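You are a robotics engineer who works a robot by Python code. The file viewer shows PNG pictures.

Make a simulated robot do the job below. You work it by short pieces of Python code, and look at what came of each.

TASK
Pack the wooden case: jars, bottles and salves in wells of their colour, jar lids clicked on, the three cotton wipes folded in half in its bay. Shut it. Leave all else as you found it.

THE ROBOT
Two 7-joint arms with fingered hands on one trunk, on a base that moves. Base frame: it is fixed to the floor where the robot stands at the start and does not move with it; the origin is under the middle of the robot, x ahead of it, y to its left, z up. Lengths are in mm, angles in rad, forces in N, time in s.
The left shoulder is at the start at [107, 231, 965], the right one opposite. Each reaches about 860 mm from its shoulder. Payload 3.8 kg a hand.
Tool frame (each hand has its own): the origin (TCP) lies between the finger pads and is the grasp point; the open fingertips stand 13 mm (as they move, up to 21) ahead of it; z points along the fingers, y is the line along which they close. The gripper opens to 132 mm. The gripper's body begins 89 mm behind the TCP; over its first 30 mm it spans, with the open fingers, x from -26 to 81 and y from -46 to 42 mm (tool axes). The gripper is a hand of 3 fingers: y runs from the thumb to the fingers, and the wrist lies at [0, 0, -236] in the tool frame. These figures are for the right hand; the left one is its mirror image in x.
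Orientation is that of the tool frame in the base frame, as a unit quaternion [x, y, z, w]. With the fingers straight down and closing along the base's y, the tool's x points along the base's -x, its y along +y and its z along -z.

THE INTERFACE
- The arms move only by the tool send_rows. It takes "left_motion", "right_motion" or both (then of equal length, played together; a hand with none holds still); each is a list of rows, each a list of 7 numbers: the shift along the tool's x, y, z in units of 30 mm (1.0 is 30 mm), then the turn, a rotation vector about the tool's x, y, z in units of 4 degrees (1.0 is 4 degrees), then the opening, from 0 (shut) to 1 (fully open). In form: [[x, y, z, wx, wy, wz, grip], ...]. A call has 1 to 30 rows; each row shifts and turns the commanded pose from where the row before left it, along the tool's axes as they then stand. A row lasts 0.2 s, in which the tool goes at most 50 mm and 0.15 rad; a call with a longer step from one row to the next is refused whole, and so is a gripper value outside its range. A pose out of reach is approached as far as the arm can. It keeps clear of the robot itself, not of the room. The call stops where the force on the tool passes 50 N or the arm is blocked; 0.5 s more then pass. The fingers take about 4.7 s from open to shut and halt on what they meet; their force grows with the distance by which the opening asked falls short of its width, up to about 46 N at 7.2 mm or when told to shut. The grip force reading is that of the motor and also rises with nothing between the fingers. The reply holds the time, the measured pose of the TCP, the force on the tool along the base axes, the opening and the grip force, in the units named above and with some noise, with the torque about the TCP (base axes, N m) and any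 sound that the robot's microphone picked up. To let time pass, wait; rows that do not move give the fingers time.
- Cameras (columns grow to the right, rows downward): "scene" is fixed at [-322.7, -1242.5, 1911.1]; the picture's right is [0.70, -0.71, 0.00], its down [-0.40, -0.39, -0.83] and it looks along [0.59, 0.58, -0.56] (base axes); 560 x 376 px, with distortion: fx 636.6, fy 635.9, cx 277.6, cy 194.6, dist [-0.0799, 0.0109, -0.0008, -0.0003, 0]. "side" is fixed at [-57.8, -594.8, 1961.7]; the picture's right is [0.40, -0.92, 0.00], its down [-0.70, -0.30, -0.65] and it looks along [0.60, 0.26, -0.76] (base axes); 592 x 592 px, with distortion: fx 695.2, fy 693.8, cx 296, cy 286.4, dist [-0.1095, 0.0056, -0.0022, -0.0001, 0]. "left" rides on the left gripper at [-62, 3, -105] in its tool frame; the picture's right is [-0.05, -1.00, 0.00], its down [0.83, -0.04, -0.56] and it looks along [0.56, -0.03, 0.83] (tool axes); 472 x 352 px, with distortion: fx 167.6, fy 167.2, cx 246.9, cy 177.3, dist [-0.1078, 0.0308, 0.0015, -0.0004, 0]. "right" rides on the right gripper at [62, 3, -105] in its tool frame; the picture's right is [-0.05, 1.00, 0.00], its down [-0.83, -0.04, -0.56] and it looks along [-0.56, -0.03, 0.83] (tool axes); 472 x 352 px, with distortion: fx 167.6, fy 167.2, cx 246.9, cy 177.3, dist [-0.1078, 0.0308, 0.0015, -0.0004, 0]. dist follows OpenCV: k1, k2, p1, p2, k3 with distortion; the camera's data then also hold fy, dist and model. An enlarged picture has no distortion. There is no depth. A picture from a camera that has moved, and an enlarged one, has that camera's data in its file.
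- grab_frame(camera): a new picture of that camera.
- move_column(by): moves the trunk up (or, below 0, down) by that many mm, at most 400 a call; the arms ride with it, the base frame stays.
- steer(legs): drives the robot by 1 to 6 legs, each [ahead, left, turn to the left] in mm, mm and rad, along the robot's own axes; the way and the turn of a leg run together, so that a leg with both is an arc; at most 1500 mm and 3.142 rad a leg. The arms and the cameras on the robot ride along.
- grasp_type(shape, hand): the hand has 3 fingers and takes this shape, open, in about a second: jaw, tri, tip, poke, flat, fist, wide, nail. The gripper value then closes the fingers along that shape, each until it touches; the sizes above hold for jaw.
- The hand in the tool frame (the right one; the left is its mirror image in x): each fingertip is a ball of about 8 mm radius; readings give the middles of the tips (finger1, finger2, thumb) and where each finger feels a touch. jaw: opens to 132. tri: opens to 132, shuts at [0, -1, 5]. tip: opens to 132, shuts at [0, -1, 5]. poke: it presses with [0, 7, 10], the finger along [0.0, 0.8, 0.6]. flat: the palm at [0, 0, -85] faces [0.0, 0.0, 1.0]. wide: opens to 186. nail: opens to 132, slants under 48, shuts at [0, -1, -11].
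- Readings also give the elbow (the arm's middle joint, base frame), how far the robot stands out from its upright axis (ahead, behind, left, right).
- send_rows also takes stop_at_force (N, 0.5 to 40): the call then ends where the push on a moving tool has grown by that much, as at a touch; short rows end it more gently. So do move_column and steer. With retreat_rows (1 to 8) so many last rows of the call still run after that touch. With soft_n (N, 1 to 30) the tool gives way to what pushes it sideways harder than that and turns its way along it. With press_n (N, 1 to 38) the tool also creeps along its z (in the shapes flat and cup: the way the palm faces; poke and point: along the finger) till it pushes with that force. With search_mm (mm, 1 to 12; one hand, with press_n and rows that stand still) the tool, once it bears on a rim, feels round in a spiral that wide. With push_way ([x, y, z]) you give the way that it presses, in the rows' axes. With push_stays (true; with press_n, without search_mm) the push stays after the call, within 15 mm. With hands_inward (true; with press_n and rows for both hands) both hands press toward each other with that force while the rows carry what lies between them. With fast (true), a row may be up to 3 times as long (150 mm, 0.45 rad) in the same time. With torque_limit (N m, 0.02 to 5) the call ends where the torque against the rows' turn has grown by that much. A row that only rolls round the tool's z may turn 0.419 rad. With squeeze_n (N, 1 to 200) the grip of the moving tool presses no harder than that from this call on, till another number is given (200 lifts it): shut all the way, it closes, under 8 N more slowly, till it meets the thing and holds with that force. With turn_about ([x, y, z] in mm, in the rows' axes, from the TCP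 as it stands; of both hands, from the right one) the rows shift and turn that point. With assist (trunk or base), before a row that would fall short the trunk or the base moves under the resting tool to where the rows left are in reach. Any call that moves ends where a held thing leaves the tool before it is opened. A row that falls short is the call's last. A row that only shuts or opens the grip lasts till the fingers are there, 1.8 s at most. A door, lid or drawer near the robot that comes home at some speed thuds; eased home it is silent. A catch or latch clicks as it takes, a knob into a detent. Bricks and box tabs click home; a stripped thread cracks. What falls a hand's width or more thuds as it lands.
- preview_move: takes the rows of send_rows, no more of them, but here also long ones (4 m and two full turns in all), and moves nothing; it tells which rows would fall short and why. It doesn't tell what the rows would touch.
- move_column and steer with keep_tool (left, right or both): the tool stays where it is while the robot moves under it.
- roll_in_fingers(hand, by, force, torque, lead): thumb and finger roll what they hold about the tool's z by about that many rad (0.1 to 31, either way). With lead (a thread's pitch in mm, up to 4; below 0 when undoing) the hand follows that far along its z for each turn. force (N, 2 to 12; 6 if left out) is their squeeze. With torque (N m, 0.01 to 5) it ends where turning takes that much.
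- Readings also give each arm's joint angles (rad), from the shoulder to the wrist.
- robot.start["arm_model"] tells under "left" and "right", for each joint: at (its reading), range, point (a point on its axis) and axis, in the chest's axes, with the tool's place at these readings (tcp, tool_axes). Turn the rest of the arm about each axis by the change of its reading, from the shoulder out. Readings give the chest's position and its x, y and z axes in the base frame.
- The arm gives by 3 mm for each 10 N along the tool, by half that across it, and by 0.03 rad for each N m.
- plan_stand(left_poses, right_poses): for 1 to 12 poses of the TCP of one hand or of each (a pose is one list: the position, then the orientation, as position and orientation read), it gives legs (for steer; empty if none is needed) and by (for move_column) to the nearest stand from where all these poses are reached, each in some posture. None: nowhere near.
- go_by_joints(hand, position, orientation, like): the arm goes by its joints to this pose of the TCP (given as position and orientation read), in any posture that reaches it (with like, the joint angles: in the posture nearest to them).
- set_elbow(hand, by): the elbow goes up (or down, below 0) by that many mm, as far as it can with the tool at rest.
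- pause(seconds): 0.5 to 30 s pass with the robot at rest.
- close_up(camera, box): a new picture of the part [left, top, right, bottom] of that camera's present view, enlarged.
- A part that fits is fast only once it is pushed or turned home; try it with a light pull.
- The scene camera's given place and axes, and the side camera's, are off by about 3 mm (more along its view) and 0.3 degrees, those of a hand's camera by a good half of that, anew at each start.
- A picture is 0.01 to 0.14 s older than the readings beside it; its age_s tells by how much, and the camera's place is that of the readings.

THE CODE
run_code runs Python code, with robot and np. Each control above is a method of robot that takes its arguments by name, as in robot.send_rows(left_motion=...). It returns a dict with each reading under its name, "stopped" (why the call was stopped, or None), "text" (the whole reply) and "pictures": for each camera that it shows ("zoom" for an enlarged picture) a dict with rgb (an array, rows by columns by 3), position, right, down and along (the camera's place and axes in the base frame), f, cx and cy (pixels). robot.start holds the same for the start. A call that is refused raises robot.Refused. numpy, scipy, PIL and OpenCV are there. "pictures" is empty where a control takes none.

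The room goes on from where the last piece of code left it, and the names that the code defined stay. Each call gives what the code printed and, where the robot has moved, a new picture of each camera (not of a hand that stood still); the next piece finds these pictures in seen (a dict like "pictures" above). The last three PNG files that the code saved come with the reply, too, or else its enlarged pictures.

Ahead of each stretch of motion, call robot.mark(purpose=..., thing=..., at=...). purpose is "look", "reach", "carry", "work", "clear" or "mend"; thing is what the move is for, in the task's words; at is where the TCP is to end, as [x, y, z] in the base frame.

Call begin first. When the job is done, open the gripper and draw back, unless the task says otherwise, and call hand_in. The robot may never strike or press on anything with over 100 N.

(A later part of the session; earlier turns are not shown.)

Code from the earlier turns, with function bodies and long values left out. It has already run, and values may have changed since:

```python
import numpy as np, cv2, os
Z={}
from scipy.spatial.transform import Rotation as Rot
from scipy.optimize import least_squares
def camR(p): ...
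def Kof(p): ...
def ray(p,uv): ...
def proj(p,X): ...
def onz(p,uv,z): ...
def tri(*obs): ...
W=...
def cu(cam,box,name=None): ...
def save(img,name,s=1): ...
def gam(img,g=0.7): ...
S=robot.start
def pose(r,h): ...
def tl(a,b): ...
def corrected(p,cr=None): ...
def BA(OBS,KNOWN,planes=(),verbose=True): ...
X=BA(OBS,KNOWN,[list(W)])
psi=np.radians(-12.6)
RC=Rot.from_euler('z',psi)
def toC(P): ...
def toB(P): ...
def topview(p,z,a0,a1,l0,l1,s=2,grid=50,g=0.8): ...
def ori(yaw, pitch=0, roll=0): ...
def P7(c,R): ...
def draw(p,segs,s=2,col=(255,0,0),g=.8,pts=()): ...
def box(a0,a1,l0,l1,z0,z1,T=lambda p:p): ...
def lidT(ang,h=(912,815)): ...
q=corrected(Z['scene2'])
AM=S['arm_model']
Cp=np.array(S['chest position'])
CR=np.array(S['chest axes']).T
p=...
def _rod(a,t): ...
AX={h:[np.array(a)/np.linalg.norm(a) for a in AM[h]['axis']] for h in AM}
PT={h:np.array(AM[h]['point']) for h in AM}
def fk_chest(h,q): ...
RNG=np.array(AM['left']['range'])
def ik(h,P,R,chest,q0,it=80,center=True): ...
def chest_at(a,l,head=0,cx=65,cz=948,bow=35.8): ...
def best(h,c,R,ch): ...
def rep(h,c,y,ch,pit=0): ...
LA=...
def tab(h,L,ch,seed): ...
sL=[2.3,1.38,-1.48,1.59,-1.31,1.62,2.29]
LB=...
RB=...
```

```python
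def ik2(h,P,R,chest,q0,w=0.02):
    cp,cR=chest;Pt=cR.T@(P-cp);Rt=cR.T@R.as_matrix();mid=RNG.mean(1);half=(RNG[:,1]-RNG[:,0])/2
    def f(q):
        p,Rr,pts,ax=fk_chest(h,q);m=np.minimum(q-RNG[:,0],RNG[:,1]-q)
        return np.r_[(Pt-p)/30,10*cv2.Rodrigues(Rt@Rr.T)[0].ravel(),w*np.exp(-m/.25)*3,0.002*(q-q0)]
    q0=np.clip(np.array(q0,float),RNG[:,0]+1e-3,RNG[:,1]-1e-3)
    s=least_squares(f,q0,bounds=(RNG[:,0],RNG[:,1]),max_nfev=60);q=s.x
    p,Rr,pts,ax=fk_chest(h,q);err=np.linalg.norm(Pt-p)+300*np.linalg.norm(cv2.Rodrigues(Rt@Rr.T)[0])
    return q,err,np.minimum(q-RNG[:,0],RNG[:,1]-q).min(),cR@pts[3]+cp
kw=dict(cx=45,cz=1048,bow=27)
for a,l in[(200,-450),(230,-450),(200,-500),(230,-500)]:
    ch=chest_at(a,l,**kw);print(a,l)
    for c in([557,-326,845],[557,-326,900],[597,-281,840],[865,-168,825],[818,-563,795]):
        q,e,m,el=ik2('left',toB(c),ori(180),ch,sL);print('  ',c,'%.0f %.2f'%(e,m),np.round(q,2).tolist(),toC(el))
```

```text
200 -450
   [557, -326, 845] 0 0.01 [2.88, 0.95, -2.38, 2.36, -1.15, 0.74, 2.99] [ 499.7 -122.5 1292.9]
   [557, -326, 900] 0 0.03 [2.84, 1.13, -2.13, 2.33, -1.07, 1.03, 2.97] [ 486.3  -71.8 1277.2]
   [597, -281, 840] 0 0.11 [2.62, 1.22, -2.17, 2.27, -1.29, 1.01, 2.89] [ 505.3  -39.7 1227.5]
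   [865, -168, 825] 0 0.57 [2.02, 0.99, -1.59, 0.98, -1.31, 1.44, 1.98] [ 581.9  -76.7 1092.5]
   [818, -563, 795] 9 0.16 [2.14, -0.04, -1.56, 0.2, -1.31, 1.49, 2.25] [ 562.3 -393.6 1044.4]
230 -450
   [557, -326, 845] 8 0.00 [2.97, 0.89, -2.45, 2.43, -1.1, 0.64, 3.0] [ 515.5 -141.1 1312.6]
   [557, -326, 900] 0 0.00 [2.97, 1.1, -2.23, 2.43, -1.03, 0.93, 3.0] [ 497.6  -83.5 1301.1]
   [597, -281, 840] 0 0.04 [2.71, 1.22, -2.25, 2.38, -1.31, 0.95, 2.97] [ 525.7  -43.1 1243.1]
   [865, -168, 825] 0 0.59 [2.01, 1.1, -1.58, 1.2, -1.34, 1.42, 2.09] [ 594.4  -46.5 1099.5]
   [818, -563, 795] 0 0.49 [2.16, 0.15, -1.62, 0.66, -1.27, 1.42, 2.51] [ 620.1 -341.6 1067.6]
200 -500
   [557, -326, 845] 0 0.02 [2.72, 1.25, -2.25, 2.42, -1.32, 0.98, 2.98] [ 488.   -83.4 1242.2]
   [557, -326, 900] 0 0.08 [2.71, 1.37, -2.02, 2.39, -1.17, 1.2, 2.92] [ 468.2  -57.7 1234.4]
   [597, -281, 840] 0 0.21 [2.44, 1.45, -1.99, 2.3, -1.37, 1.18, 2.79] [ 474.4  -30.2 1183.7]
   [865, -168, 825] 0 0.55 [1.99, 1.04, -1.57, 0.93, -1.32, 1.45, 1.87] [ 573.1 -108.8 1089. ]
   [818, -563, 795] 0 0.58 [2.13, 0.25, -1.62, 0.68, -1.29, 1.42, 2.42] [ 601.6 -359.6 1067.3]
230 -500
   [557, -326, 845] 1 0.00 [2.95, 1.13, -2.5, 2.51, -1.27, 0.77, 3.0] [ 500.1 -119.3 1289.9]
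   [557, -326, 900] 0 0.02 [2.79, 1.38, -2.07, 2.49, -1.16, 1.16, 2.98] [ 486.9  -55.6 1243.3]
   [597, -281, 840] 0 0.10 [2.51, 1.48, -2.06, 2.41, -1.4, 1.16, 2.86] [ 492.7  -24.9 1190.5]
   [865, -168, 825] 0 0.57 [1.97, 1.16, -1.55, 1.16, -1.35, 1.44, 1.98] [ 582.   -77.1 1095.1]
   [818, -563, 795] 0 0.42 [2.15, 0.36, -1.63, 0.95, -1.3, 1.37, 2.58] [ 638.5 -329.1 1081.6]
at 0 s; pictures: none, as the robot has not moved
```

```python
from scipy.spatial.transform import Slerp
ST=dict(robot.start); GR={'left':1.0,'right':1.0}; LOG=[]
def upd(r,show=True):
    ST.update({k:v for k,v in r.items() if k not in('pictures',)});LOG.append(r)
    for c,p in r.get('pictures',{}).items(): p['cam']=c
    if show:
        print('t',r.get('time_s'),'stopped:',r.get('stopped'))
        for ln in r['text'].split('\n'):
            if not any(ln.startswith(k) for k in('left_','right_','time_s','trunk','robot x','stands','chest')): print('   |',ln)
        for h in('left','right'):
            if show is True or show==h:
                if h+'_position' in r: state(h)
    return r
def ypr(R):
    M=(RC.inv()*R*Rot.from_quat([0,1,0,0]).inv());e=M.as_euler('XYZ',degrees=True);return np.array([e[2]%360,-e[1],e[0]])
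def state(h):
    p,R=pose(ST,h);q=np.array(ST[h+'_joint angles'])
    print(' ',h,toC(p),'ypr',ypr(R),'F',toC(ST[h+'_wrist_force']),'w',ST[h+'_width'],'gf',ST[h+'_grip_force'],'marg %.2f'%np.minimum(q-RNG[:,0],RNG[:,1]-q).min(),'q',q.round(2).tolist(),'el',toC(ST[h+'_elbow']))
    for k in ST:
        if k.startswith(h) and 'touch' in k and k in LOG[-1]: print('    ',k,ST[k])
def chest(): return np.array(ST['chest position']),np.array(ST['chest axes']).T
def dense(p0,R0,wps,rad):
    P=[p0];Rs=[R0]
    for c,R in wps: P.append(toB(c));Rs.append(Rs[-1] if R is None else R)
    P=np.array(P);return P,Rot.concatenate(Rs)
def plan(paths,v=35,w=.13,rad=25,vend=None,n=None):
    """paths: hand -> [(case pos, Rot|None),...]; same count for both hands. rounded corners, eased ends"""
    D={h:dense(*pose(ST,h),wp,rad) for h,wp in paths.items()}
    m=len(next(iter(paths.values())))
    vs=np.broadcast_to(v,(m,)).astype(float)
    T=np.zeros(m)
    for h,(P,Rs) in D.items():
        T=np.maximum(T,np.maximum(np.linalg.norm(np.diff(P,axis=0),axis=1)/vs,(Rs[:-1].inv()*Rs[1:]).magnitude()/w))
    T=np.maximum(T,1e-3);t=np.r_[0,np.cumsum(T)];tot=t[-1]
    ease=min(1.5,tot/2); N=int(np.ceil(tot+ease)) if n is None else n
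    x=np.linspace(0,1,2001);e=min(.5,max(ease,1e-3)/N);vel=np.minimum(1,np.minimum(x,1-x)/e+1e-6);s=np.cumsum(vel);s=(s-s[0])/(s[-1]-s[0])
    tt=np.interp(np.arange(N+1)/N,x,s)*tot;out={}
    for h,(P,Rs) in D.items():
        pos=np.c_[[np.interp(tt,t,P[:,i]) for i in range(3)]].T
        for k in range(1,m):
            L0=np.linalg.norm(P[k]-P[k-1]);L1=np.linalg.norm(P[k+1]-P[k]);r=min(np.broadcast_to(rad,(m-1,))[k-1],L0/2,L1/2)
            if r<1: continue
            ta=t[k]-T[k-1]*r/L0;tb=t[k]+T[k]*r/L1;A=P[k]+(P[k-1]-P[k])*r/L0;B=P[k]+(P[k+1]-P[k])*r/L1
            for i in np.where((tt>ta)&(tt<tb))[0]:
                u=np.interp(tt[i],[ta,t[k],tb],[0,.5,1]);pos[i]=(1-u)**2*A+2*u*(1-u)*P[k]+u*u*B
        out[h]=(pos,Slerp(t,Rs)(np.clip(tt,0,tot)),np.interp(tt,t,np.arange(m+1)))
    return out
def rows_of(pos,Rs,g):
    return [[float(x) for x in np.r_[Rs[i].inv().apply(pos[i+1]-pos[i])/30,np.degrees((Rs[i].inv()*Rs[i+1]).as_rotvec())/4,g[i]]] for i in range(len(pos)-1)]
def go(left=None,right=None,gl=None,gr=None,gfrom=0,v=35,w=.13,rad=25,n=None,tail=0,preview=False,show=True,**kw):
    paths={h:p for h,p in(('left',left),('right',right)) if p is not None}
    pl=plan(paths,v,w,rad,n=n);rows={}
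    for h,(pos,Rs,ph) in pl.items():
        g={'left':gl,'right':gr}[h];g=GR[h] if g is None else g/132
        gs=[g if ph[i]>=gfrom else GR[h] for i in range(len(pos)-1)]
        rows[h]=rows_of(pos,Rs,gs)+[[0,0,0,0,0,0,g]]*tail
    N=len(next(iter(rows.values())))
    if preview:
        r=robot.preview_move(**{h+'_motion':x[:30] for h,x in rows.items()});print(N,'rows;',r['text']);return rows
    for i in range(0,N,30):
        r=robot.send_rows(**{h+'_motion':x[i:i+30] for h,x in rows.items()},**kw)
        for h in rows: GR[h]=rows[h][min(i+29,N-1)][6]
        upd(r,(show if len(rows)==2 or not show else next(iter(rows))) if (i+30>=N or r['stopped']) else False)
        if r['stopped']: break
    return r
def grip(h,mm,n=1,**kw):
    hs=[h] if isinstance(h,str) else h
    r=robot.send_rows(**{x+'_motion':[[0,0,0,0,0,0,mm/132]]*n for x in hs},**kw)
    for x in hs: GR[x]=mm/132
    return upd(r,h if isinstance(h,str) else True)
def mark(purpose,thing,c): robot.mark(purpose=purpose,thing=thing,at=[float(x) for x in toB(c)])
mark('reach','jar',[685,-170,820])
r=upd(robot.move_column(by=100,keep_tool='both'))
print(r['text'])
```

```text
t 2.6 stopped: None
  left [ 373.5   17.7 1100.9] ypr [12.8  0.3  0.4] F [-0.1 -0.4  0. ] w 131.9 gf 0.1 marg 0.22 q [2.71, 0.64, -1.27, 1.51, -0.93, 1.79, 0.02] el [ 290.1  292.2 1256.9]
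  right [ 401.2 -326.6 1071.8] ypr [12.8 -0.  -0.5] F [ 0.  -0.1  0. ] w 131.9 gf 0.0 marg 0.20 q [1.31, 2.37, -0.36, 1.96, 2.34, -1.79, -1.18] el [ 154.7 -472.5 1224.8]
time_s: 2.6
left_position: [368.4, -64.2, 1100.9]
left_orientation: [-0.002, 1.0, 0.003, 0.003]
left_wrist_force: [-0.2, -0.4, 0.0]
left_torque: [0.06, -0.03, 0.0]
left_width: 131.9
left_grip_force: 0.1
left_shape: jaw
left_fingertips: [[-11.6, 74.0, 5.3], [11.8, 74.2, 4.7], [-0.2, -74.9, 3.7]]
left_joint angles: [2.714, 0.635, -1.271, 1.513, -0.929, 1.789, 0.016]
left_elbow: [346.9, 221.9, 1256.9]
right_position: [320.3, -406.3, 1071.8]
right_orientation: [-0.002, 1.0, -0.004, -0.001]
right_wrist_force: [0.0, -0.1, 0.0]
right_torque: [0.03, 0.01, 0.0]
right_width: 131.9
right_grip_force: 0.0
right_shape: jaw
right_fingertips: [[12.4, 73.7, 5.4], [-12.4, 74.0, 4.6], [0.7, -75.2, 4.5]]
right_joint angles: [1.309, 2.367, -0.365, 1.955, 2.34, -1.789, -1.18]
right_elbow: [47.9, -494.9, 1224.8]
trunk travel left (down, up): [-342.0, 140.0]
robot x, y, heading: [-2.9, -1.1, 0.003]
stands out: [450.0, 280.0, 300.0, 570.0]
chest position: [48.4, 0.1, 1039.7]
chest axes: [[0.8675, 0.0, -0.4974], [0.0, 1.0, 0.0], [0.4974, 0.0, 0.8675]]
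at 3 s; pictures: scene, side
```

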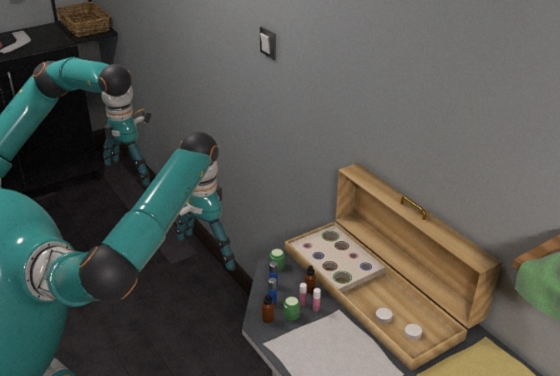

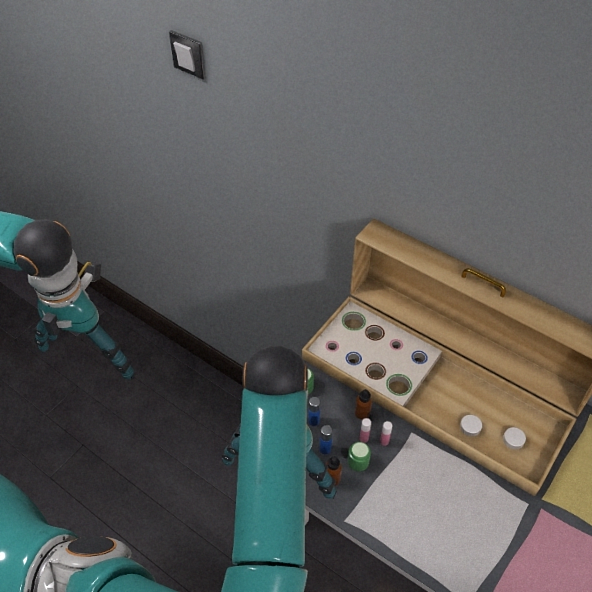

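```python
def cuC(cam,c,rad,name=None,pic=None):
    """enlargement around a case-frame point, rad mm"""
    p=pic or robot.grab_frame(camera=cam)['pictures'][cam];p['cam']=cam;q=corrected(p)
    uv=proj(q,toB(c));dist=np.linalg.norm(toB(c)-q['position']);r=rad*p['f']/dist
    H,Wd=p['rgb'].shape[:2];ry=r;rx=r*Wd/H
    z=cu(cam,[max(0,uv[0]-rx),max(0,uv[1]-ry),min(Wd,uv[0]+rx),min(H,uv[1]+ry)],name);z['cam']=cam;return z
def circ(a,l,z,r,n=48):
    t=np.linspace(0,2*np.pi,n+1);return np.c_[a+r*np.cos(t),l+r*np.sin(t),np.full(n+1,z)]
ZT=777.
PROF={'jar':[(0,19),(42,19),(50,14.5)],'blue':[(0,10),(51,10),(77,10)],'brown':[(0,14.5),(50,14.5),(60,9.5),(70,9.5),(82,4)],'pink':[(0,8),(44,8),(67,8)],'lid':[(0,20.5),(14,20.5)]}
POS={k:toC(X[k])[:2] for k in('jar1','jar2','blue1','blue2','brown1','brown2','pink1','pink2','lid1','lid2')}
WELL={k:toC(X[k])[:2] for k in W}
def shape(k,a,l,z): return [circ(a,l,z+h,r) for h,r in PROF[k.rstrip('12')]]
def allshapes(): return sum([shape(k,*POS[k],ZT+(8 if k.startswith('lid') else 0)) for k in POS],[])
z1=cuC('scene',[640,-280,820],125,'scene4');z2=cuC('side',[640,-310,820],105,'side4')
save(draw(z1,allshapes(),2.5),'a.png');save(draw(z2,allshapes(),2),'b.png');save(gam(z1['rgb']),'c.png',2.5)
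```

```text
at 3 s; pictures: a.png, b.png, c.png
```

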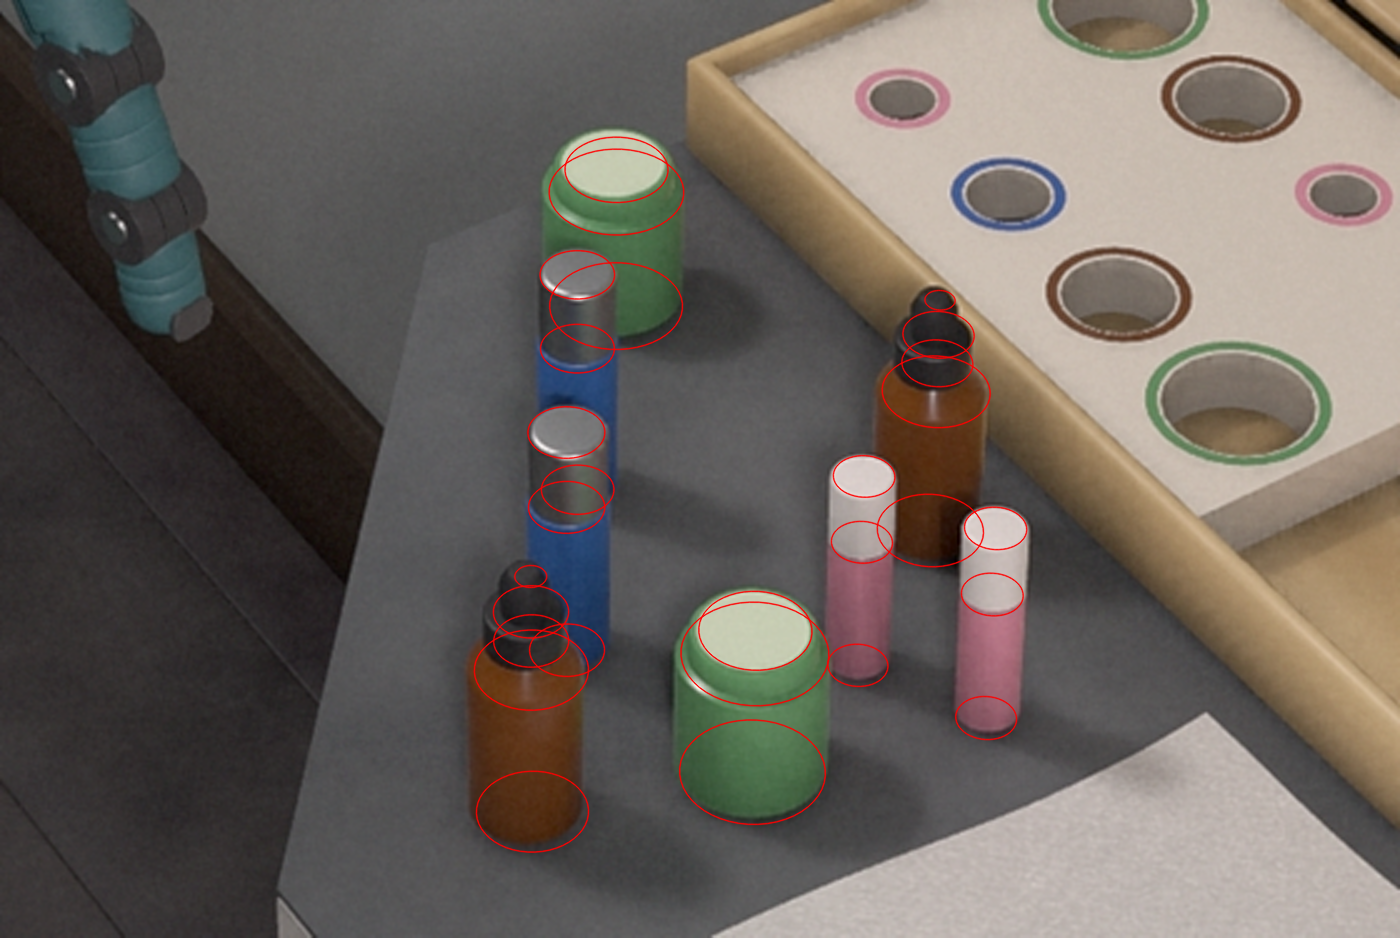

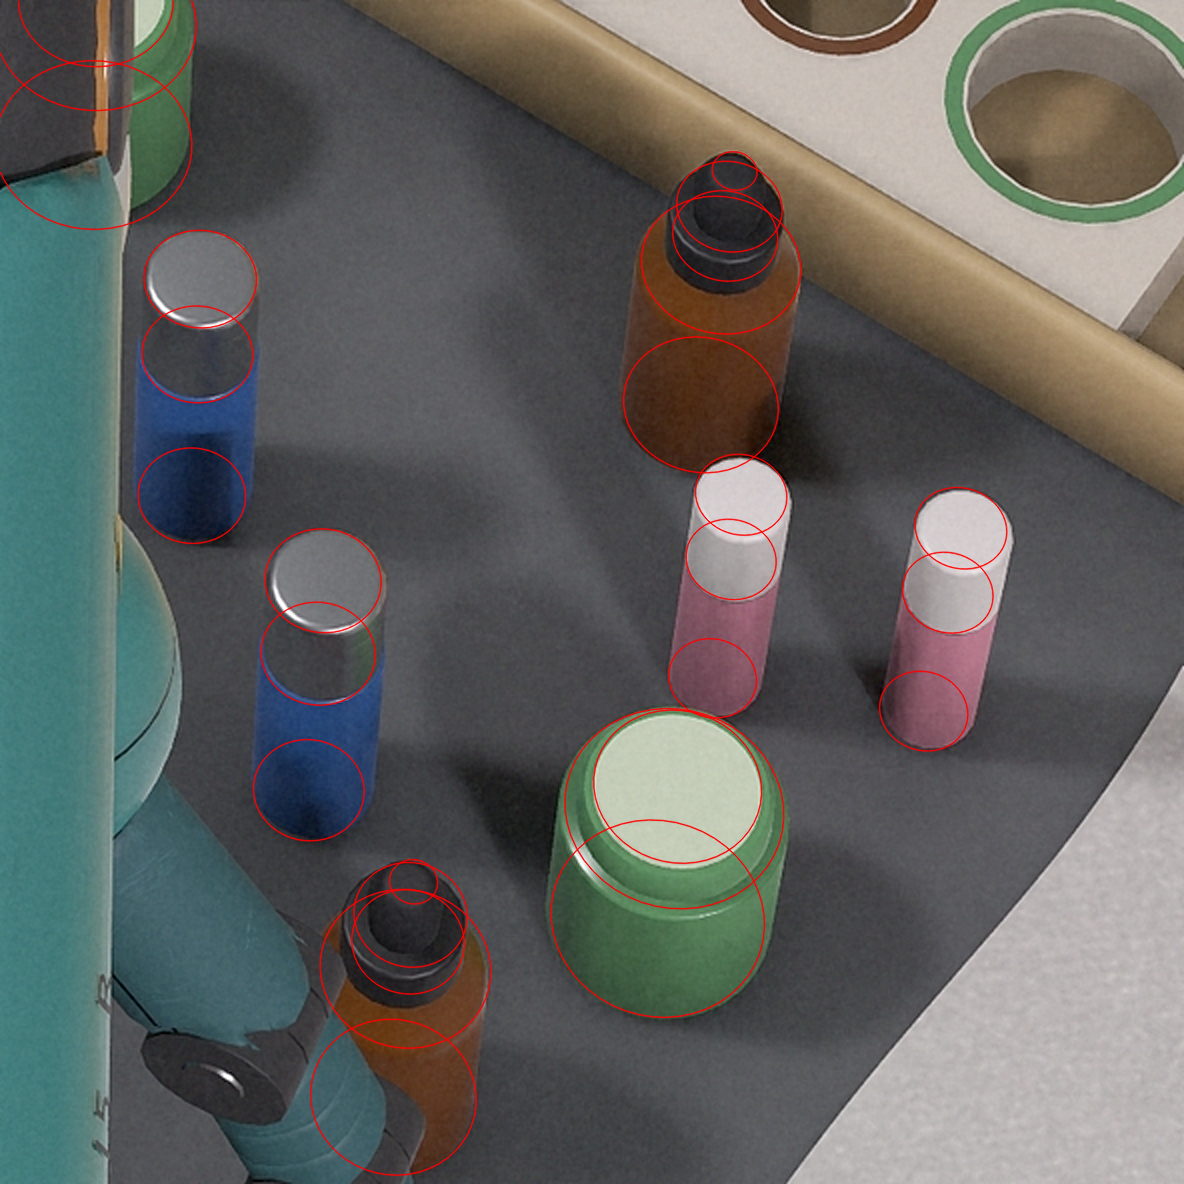

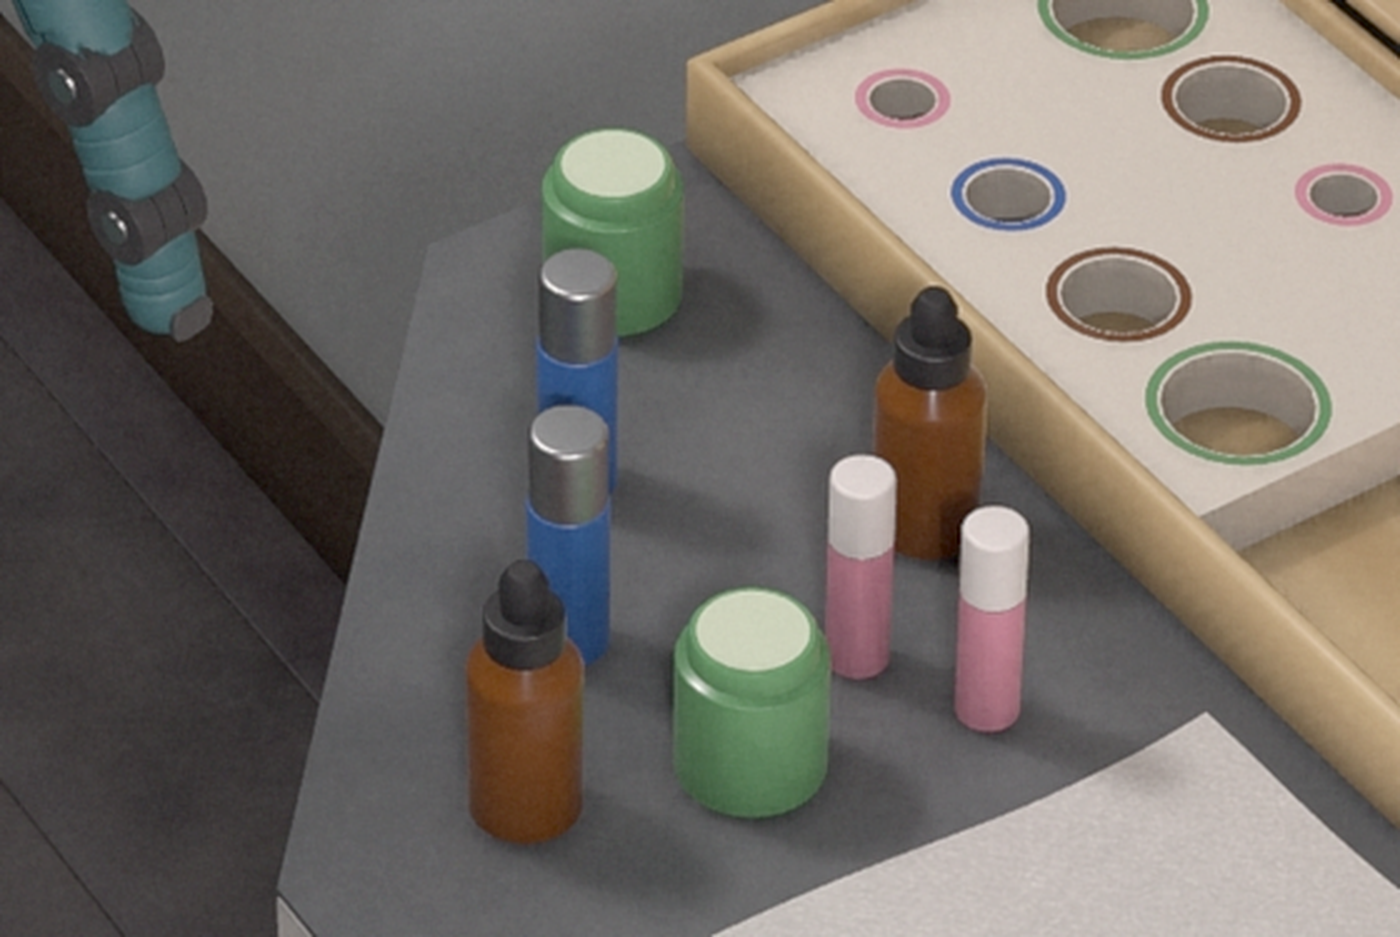

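```python
ZT=778.
PROF={'jar':[(0,20),(38,20),(48.5,17)],'blue':[(0,10.5),(50,10.5),(76,10.1)],'brown':[(0,14.8),(49,14.8),(56,10.3),(67,10.3),(81,3)],'pink':[(0,8.3),(43,8.3),(66,8.3)],'lid':[(0,20.5),(14,20.5)]}
POS['jar2']=toC(onz(corrected(z1),((614.5+.5)/2.5-.5,(163.5+.5)/2.5-.5),826.5))[:2];print(POS['jar2'])
def relpose(c_rel,yaw,pitch=0):
    x,y,hd=ST['robot x, y, heading'];Rb=Rot.from_euler('z',hd)
    return toC(np.array([x,y,0])+Rb.apply(c_rel)),Rb*RC.inv()*ori(yaw,pitch)
SA=np.array([215.,-490,0])
lt,lR=relpose(np.array([670,-175,925])-SA,180);rt,rR=relpose(np.array([600,-690,950])-SA,90)
pl,Rl=pose(ST,'left');pr_,Rr=pose(ST,'right')
lm=relpose([420,130,1010],90);rm=relpose([355,-300,1010],45)
rows=go(left=[lm,(lt,lR)],right=[rm,(rt,rR)],gl=56,gr=50,w=.135,preview=True)
ch=chest()
print(ik2('left',toB(lt),lR,ch,sL));print(ik2('right',toB(rt),rR,ch,ST['right_joint angles']))
```

```text
[ 686.4 -167.3]
25 rows; every row is in reach
left fingertips at the last pose, as now bent (base frame): [[439.0, 241.0, 919.0], [463.0, 241.0, 919.0], [451.0, 390.0, 920.0]]
right fingertips at the last pose, as now bent (base frame): [[310.0, -213.0, 945.0], [310.0, -189.0, 945.0], [459.0, -201.0, 946.0]]
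(array([ 2.3,  1.7, -1.5,  2. , -1.2,  1.6,  2.4]), np.float64(0.0012598850594731583), np.float64(0.4188839799699635), array([ 226.9,  512.6, 1146.6]))
(array([ 2.4,  1.5, -1.4,  2.3,  2. , -1.6, -1.9]), np.float64(0.009939952375978174), np.float64(0.25578993413591977), array([ 270.9, -476.9, 1170.5]))
at 3 s; pictures: scene, side
```

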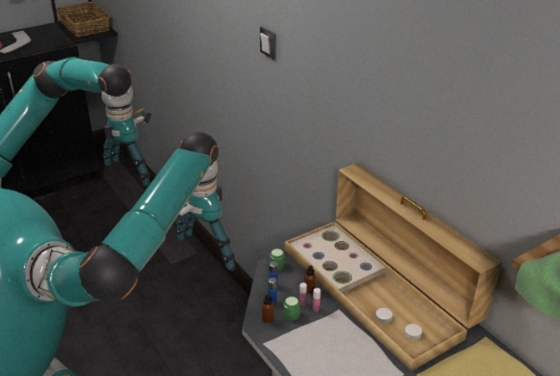

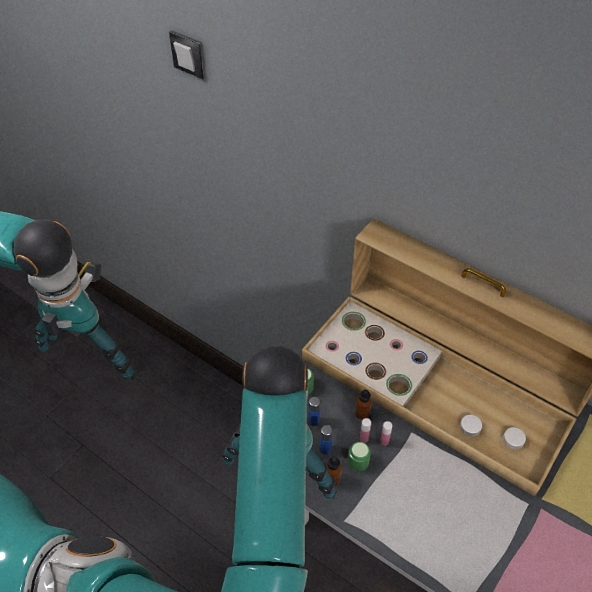

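```python
mark('reach','jar',[686,-167,820])
r=go(left=[lm,(lt,lR)],right=[rm,(rt,rR)],gl=56,gr=50,w=.135)
print(ST['left_fingertips'],ST['right_fingertips'],ST['stands out'],ST['chest position'])
print('targets',lt,rt)
```

```text
t 8.1 stopped: None
   | left joints allow a turn about the tool's z of: [5.411, -0.698]
   | right joints allow a turn about the tool's z of: [5.236, -0.873]
  left [371.3 406.4 923.8] ypr [192.9  -0.1  -0.2] F [ 0.3 -0.   0. ] w 55.3 gf 0.1 marg 0.35 q [2.61, 1.67, -1.93, 2.01, -1.21, 1.5, 2.36] el [ 105.3  542.2 1171. ]
  right [ 418.3 -112.3  950.3] ypr [102.6  -0.    0.2] F [-0.1 -0.2  0.1] w 49.5 gf 0.1 marg 0.14 q [0.0, 2.43, 0.83, 2.12, 2.26, -1.3, -2.13] el [ 300.3 -380.5 1245.9]
[[-11.7, 36.1, 5.1], [12.2, 36.0, 4.3], [-0.1, -37.1, 4.4]] [[12.3, 34.2, 5.0], [-11.8, 33.0, 5.4], [-0.3, -34.2, 2.8]] [500.0, 280.0, 580.0, 510.0] [48.2, 0.0, 1041.2]
targets [371.5 406.1 925. ] [ 417.1 -111.6  950. ]
at 8 s; pictures: scene, right, left, side
```

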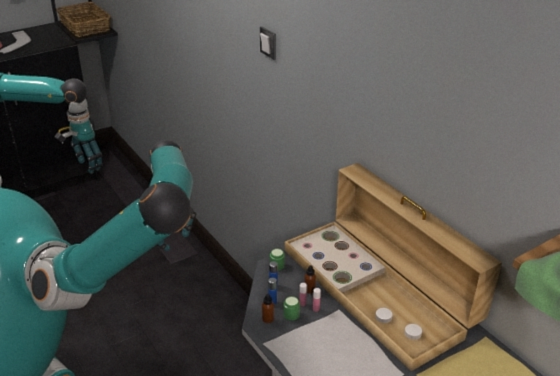

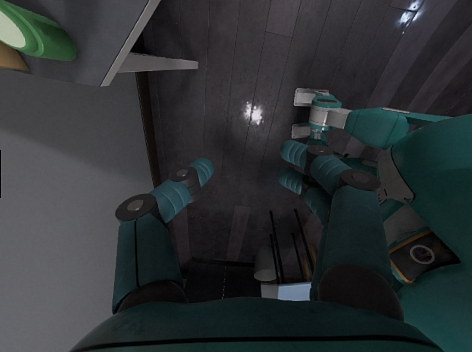

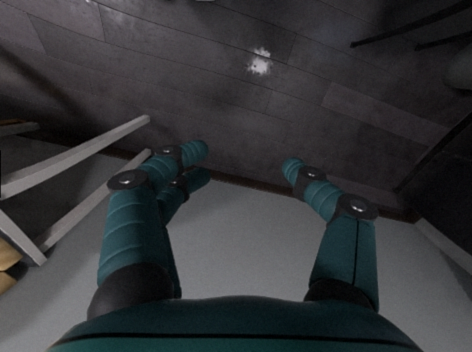

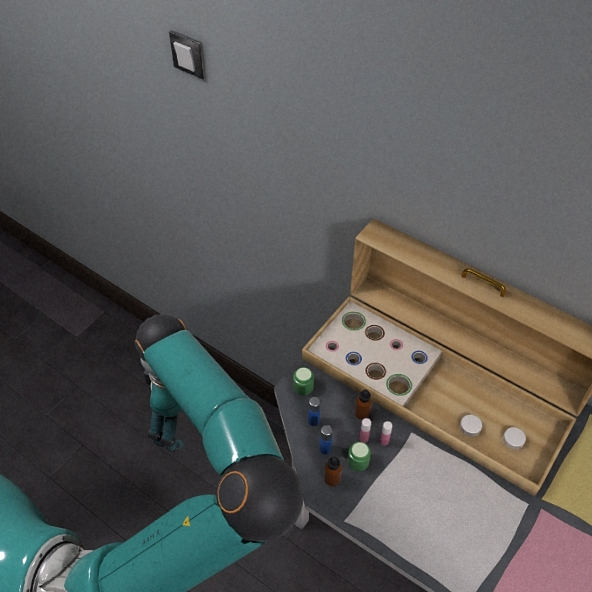

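```python
def toolpic(p,h):
    """picture with its camera data in the tool frame"""
    P,R=pose(ST,h);q=dict(corrected(p));q['position']=R.inv().apply(q['position']-P)
    for k in('right','down','along'): q[k]=R.inv().apply(q[k])
    return q
def onx(q,uv,x):
    o,v=ray(q,uv);return o+v*(x-o[0])/v[0]
seen['left']['cam']='left';q=toolpic(seen['left'],'left');print(q['position'],q['along'])
print('tips',proj(q,ST['left_fingertips']))
print('thumb discs',onx(q,(312,173),-10.5),onx(q,(357,207),-12),'finger discs',onx(q,(168,150),-22),onx(q,(125,180),-24))
z=cu('left',[90,110,400,340]);save(gam(z['rgb'],.6),'a.png',2.5)
z=cu('scene',[40,90,140,180]);save(gam(z['rgb'],.6),'b.png',2)
x,y,hd=ST['robot x, y, heading'];d=Rot.from_euler('z',-hd).apply(toB(SA)-[x,y,0]);th=psi-hd
tw=Rot.from_euler('z',-th/2).apply(d)/np.sinc(th/2/np.pi);print(d,tw,th)
mark('reach','jar',[686,-167,820])
r=upd(robot.steer(legs=[[float(tw[0]),float(tw[1]),float(th)]]))
print(toC(ST['robot x, y, heading'][:2]+[0]),np.degrees(ST['robot x, y, heading'][2]))
```

```text
[ -61.6    2.8 -105.2] [ 0.6 -0.   0.8]
tips [[196.6 147.5]
 [199.7 175.9]
 [294.8 166.5]]
thumb discs [-10.5 -39.4 -21. ] [-12.  -50.7 -51.7] finger discs [-22.   44.  -22.2] [-24.   48.2 -54.3]
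[ 104.3 -524.3    0. ] [ 162.3 -510.5    0. ] -0.22291148575128553
t 13.1 stopped: None
  left [ 669.8 -169.1  924.3] ypr [181.1   0.   -0.2] F [ 0.3  0.1 -0.2] w 55.3 gf 0.0 marg 0.35 q [2.62, 1.67, -1.93, 2.01, -1.21, 1.5, 2.36] el [ 436.6   17.7 1172. ]
  right [ 610.4 -685.8  950.5] ypr [90.7 -0.  -0. ] F [ 0.  -0.1  0.3] w 49.5 gf 0.1 marg 0.14 q [0.01, 2.43, 0.83, 2.12, 2.26, -1.3, -2.13] el [ 440.4 -925.2 1246. ]
[ 224.8 -491.4    0. ] -11.631043241155712
at 13 s; pictures: scene, right, left, side, a.png, b.png
```

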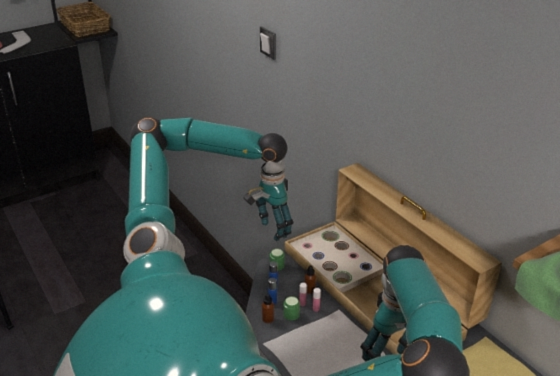

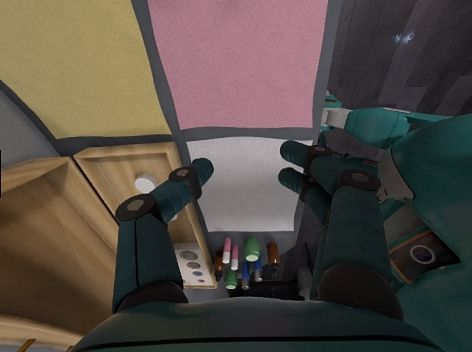

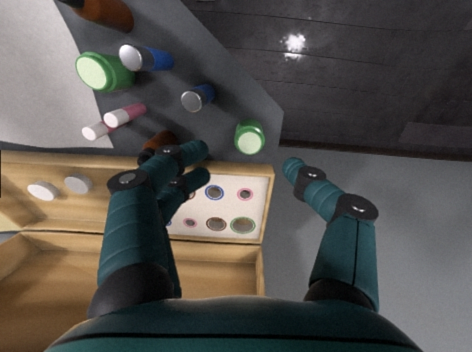

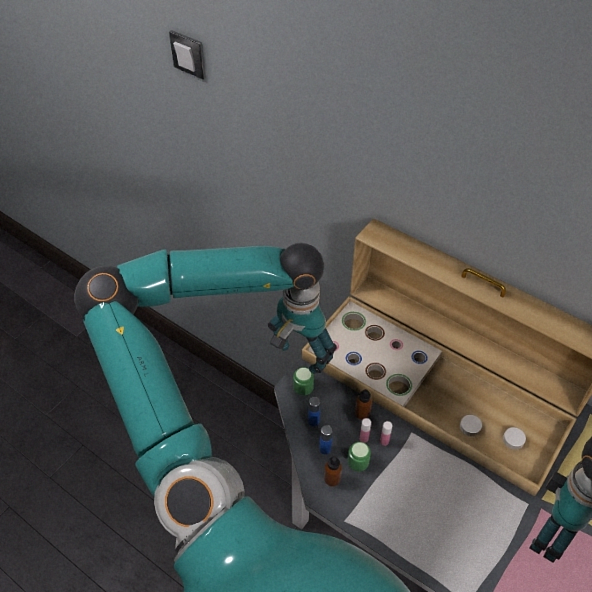

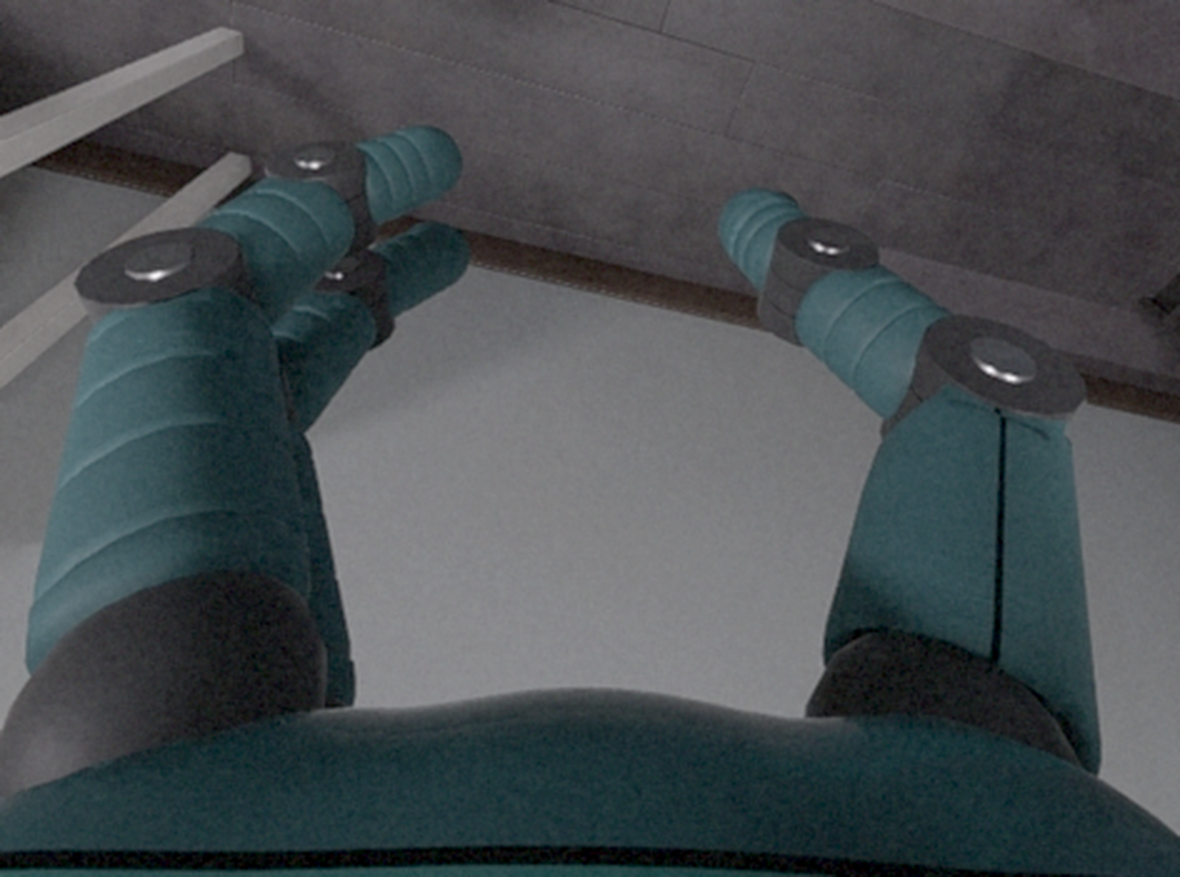

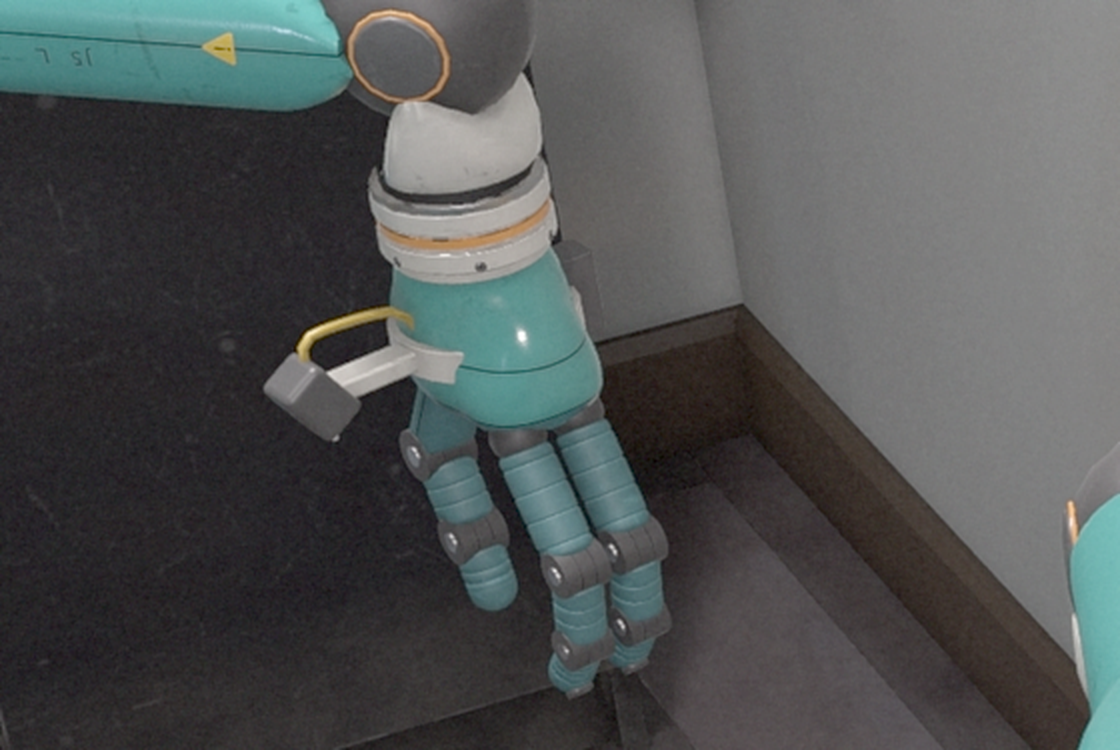

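```python
from scipy.ndimage import map_coordinates, gaussian_filter1d
def sample(p,Pc):
    q=corrected(p);uv=np.atleast_2d(proj(q,toB(Pc.reshape(-1,3))))
    im=p['rgb'].astype(float)
    v=np.stack([map_coordinates(im[...,c],[uv[:,1],uv[:,0]],order=1,cval=np.nan) for c in range(3)],-1)
    return v.reshape(Pc.shape[:-1]+(3,))
def fitcirc(p,c,z,r,sign=1,win=3.5,free_r=True,feat=None,angs=None,its=3,thr=4):
    """edge of a circle in plane z. sign +1: brighter outside"""
    c=np.array(c[:2],float);t=np.radians(np.arange(0,360,4) if angs is None else angs)
    for it in range(its):
        rr=r+np.arange(-win,win+.01,.1)
        Pc=np.stack([c[0]+np.outer(np.cos(t),rr),c[1]+np.outer(np.sin(t),rr),np.full((len(t),len(rr)),z)],-1)
        v=sample(p,Pc);f=v.mean(-1) if feat is None else feat(v)
        g=gaussian_filter1d(f,3,axis=1,order=1,mode='nearest')*10*sign;g=np.nan_to_num(g)
        k=g.argmax(1);s=g.max(1);ok=(s>max(thr,.3*np.percentile(s,80)))&(k>0)&(k<len(rr)-1)
        if ok.sum()<8: return c,r,0,9
        pts=c+np.c_[np.cos(t),np.sin(t)][ok]*rr[k[ok]][:,None]
        sol=least_squares(lambda x:np.linalg.norm(pts-x[:2],axis=1)-(x[2] if free_r else r),np.r_[c,r],loss='cauchy',f_scale=.25)
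        c=sol.x[:2];r=sol.x[2] if free_r else r;res=np.abs(sol.fun);win=max(1.5,win*.6)
    return c,r,int((res<.4).sum()),float(np.median(res))
RW={'green':24.8,'brown':19.6,'blue':15.6,'pink':13.3}
minch=lambda v:v.min(-1)
def wells(p,names=None,z=808,base=None,win=3.5):
    o={}
    for k in names or WELL:
        c,r,n,e=fitcirc(p,(base or WELL)[k],z,RW[k[:-2]],feat=minch,win=win);o[k]=c
        print('  %-8s'%k,c,'d',c-WELL[k],'r %.2f n %d e %.2f'%(r,n,e))
    return o
for cam in('side','scene'):
    z=cuC(cam,[825,-248,808],125);print(cam);o=wells(z);Z[cam+'W']=z
    if cam=='side': WS=o
    else: WC=o
z=cuC('left',[825,-215,808],85);Z['left1']=z
save(draw(z,[circ(*WELL[k],808,RW[k[:-2]]) for k in WELL],2.5),'a.png')
z2=cuC('left',[650,-260,815],130);Z['left2']=z2
save(draw(z2,allshapes(),2.5),'b.png')
```

```text
side
  green_b  [ 865.5 -168.5] d [0.1 0.3] r 25.43 n 90 e 0.00
  brown_b  [ 865.5 -220.6] d [-0.3  0. ] r 20.42 n 90 e 0.00
  pink_b   [ 865.4 -272.7] d [-0.1  0.2] r 13.92 n 90 e 0.00
  blue_b   [ 865.4 -326.8] d [-0.2  0. ] r 16.41 n 90 e 0.00
  pink_f   [ 785.3 -168.4] d [-0.2  0.1] r 14.01 n 39 e 0.02
  blue_f   [ 785.3 -220.6] d [-0.2  0.4] r 16.41 n 90 e 0.01
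  brown_f  [ 785.3 -272.7] d [-0.1  0.3] r 20.42 n 90 e 0.00
  green_f  [ 785.3 -326.8] d [-0.4 -0.1] r 25.44 n 90 e 0.01
scene
  green_b  [ 865.7 -168.5] d [0.3 0.2] r 25.35 n 90 e 0.09
  brown_b  [ 865.6 -220.7] d [-0.1 -0.1] r 20.31 n 89 e 0.09
  pink_b   [ 865.5 -272.8] d [-0.   0.1] r 13.72 n 90 e 0.10
  blue_b   [ 865.5 -326.8] d [-0.  0.] r 16.22 n 90 e 0.10
  pink_f   [ 785.5 -168.5] d [0.  0.1] r 13.75 n 90 e 0.09
  blue_f   [ 785.5 -220.6] d [-0.   0.4] r 16.23 n 90 e 0.09
  brown_f  [ 785.4 -272.7] d [0.  0.2] r 20.31 n 90 e 0.09
  green_f  [ 785.4 -326.8] d [-0.3 -0.1] r 25.35 n 90 e 0.10
at 13 s; pictures: a.png, b.png
```

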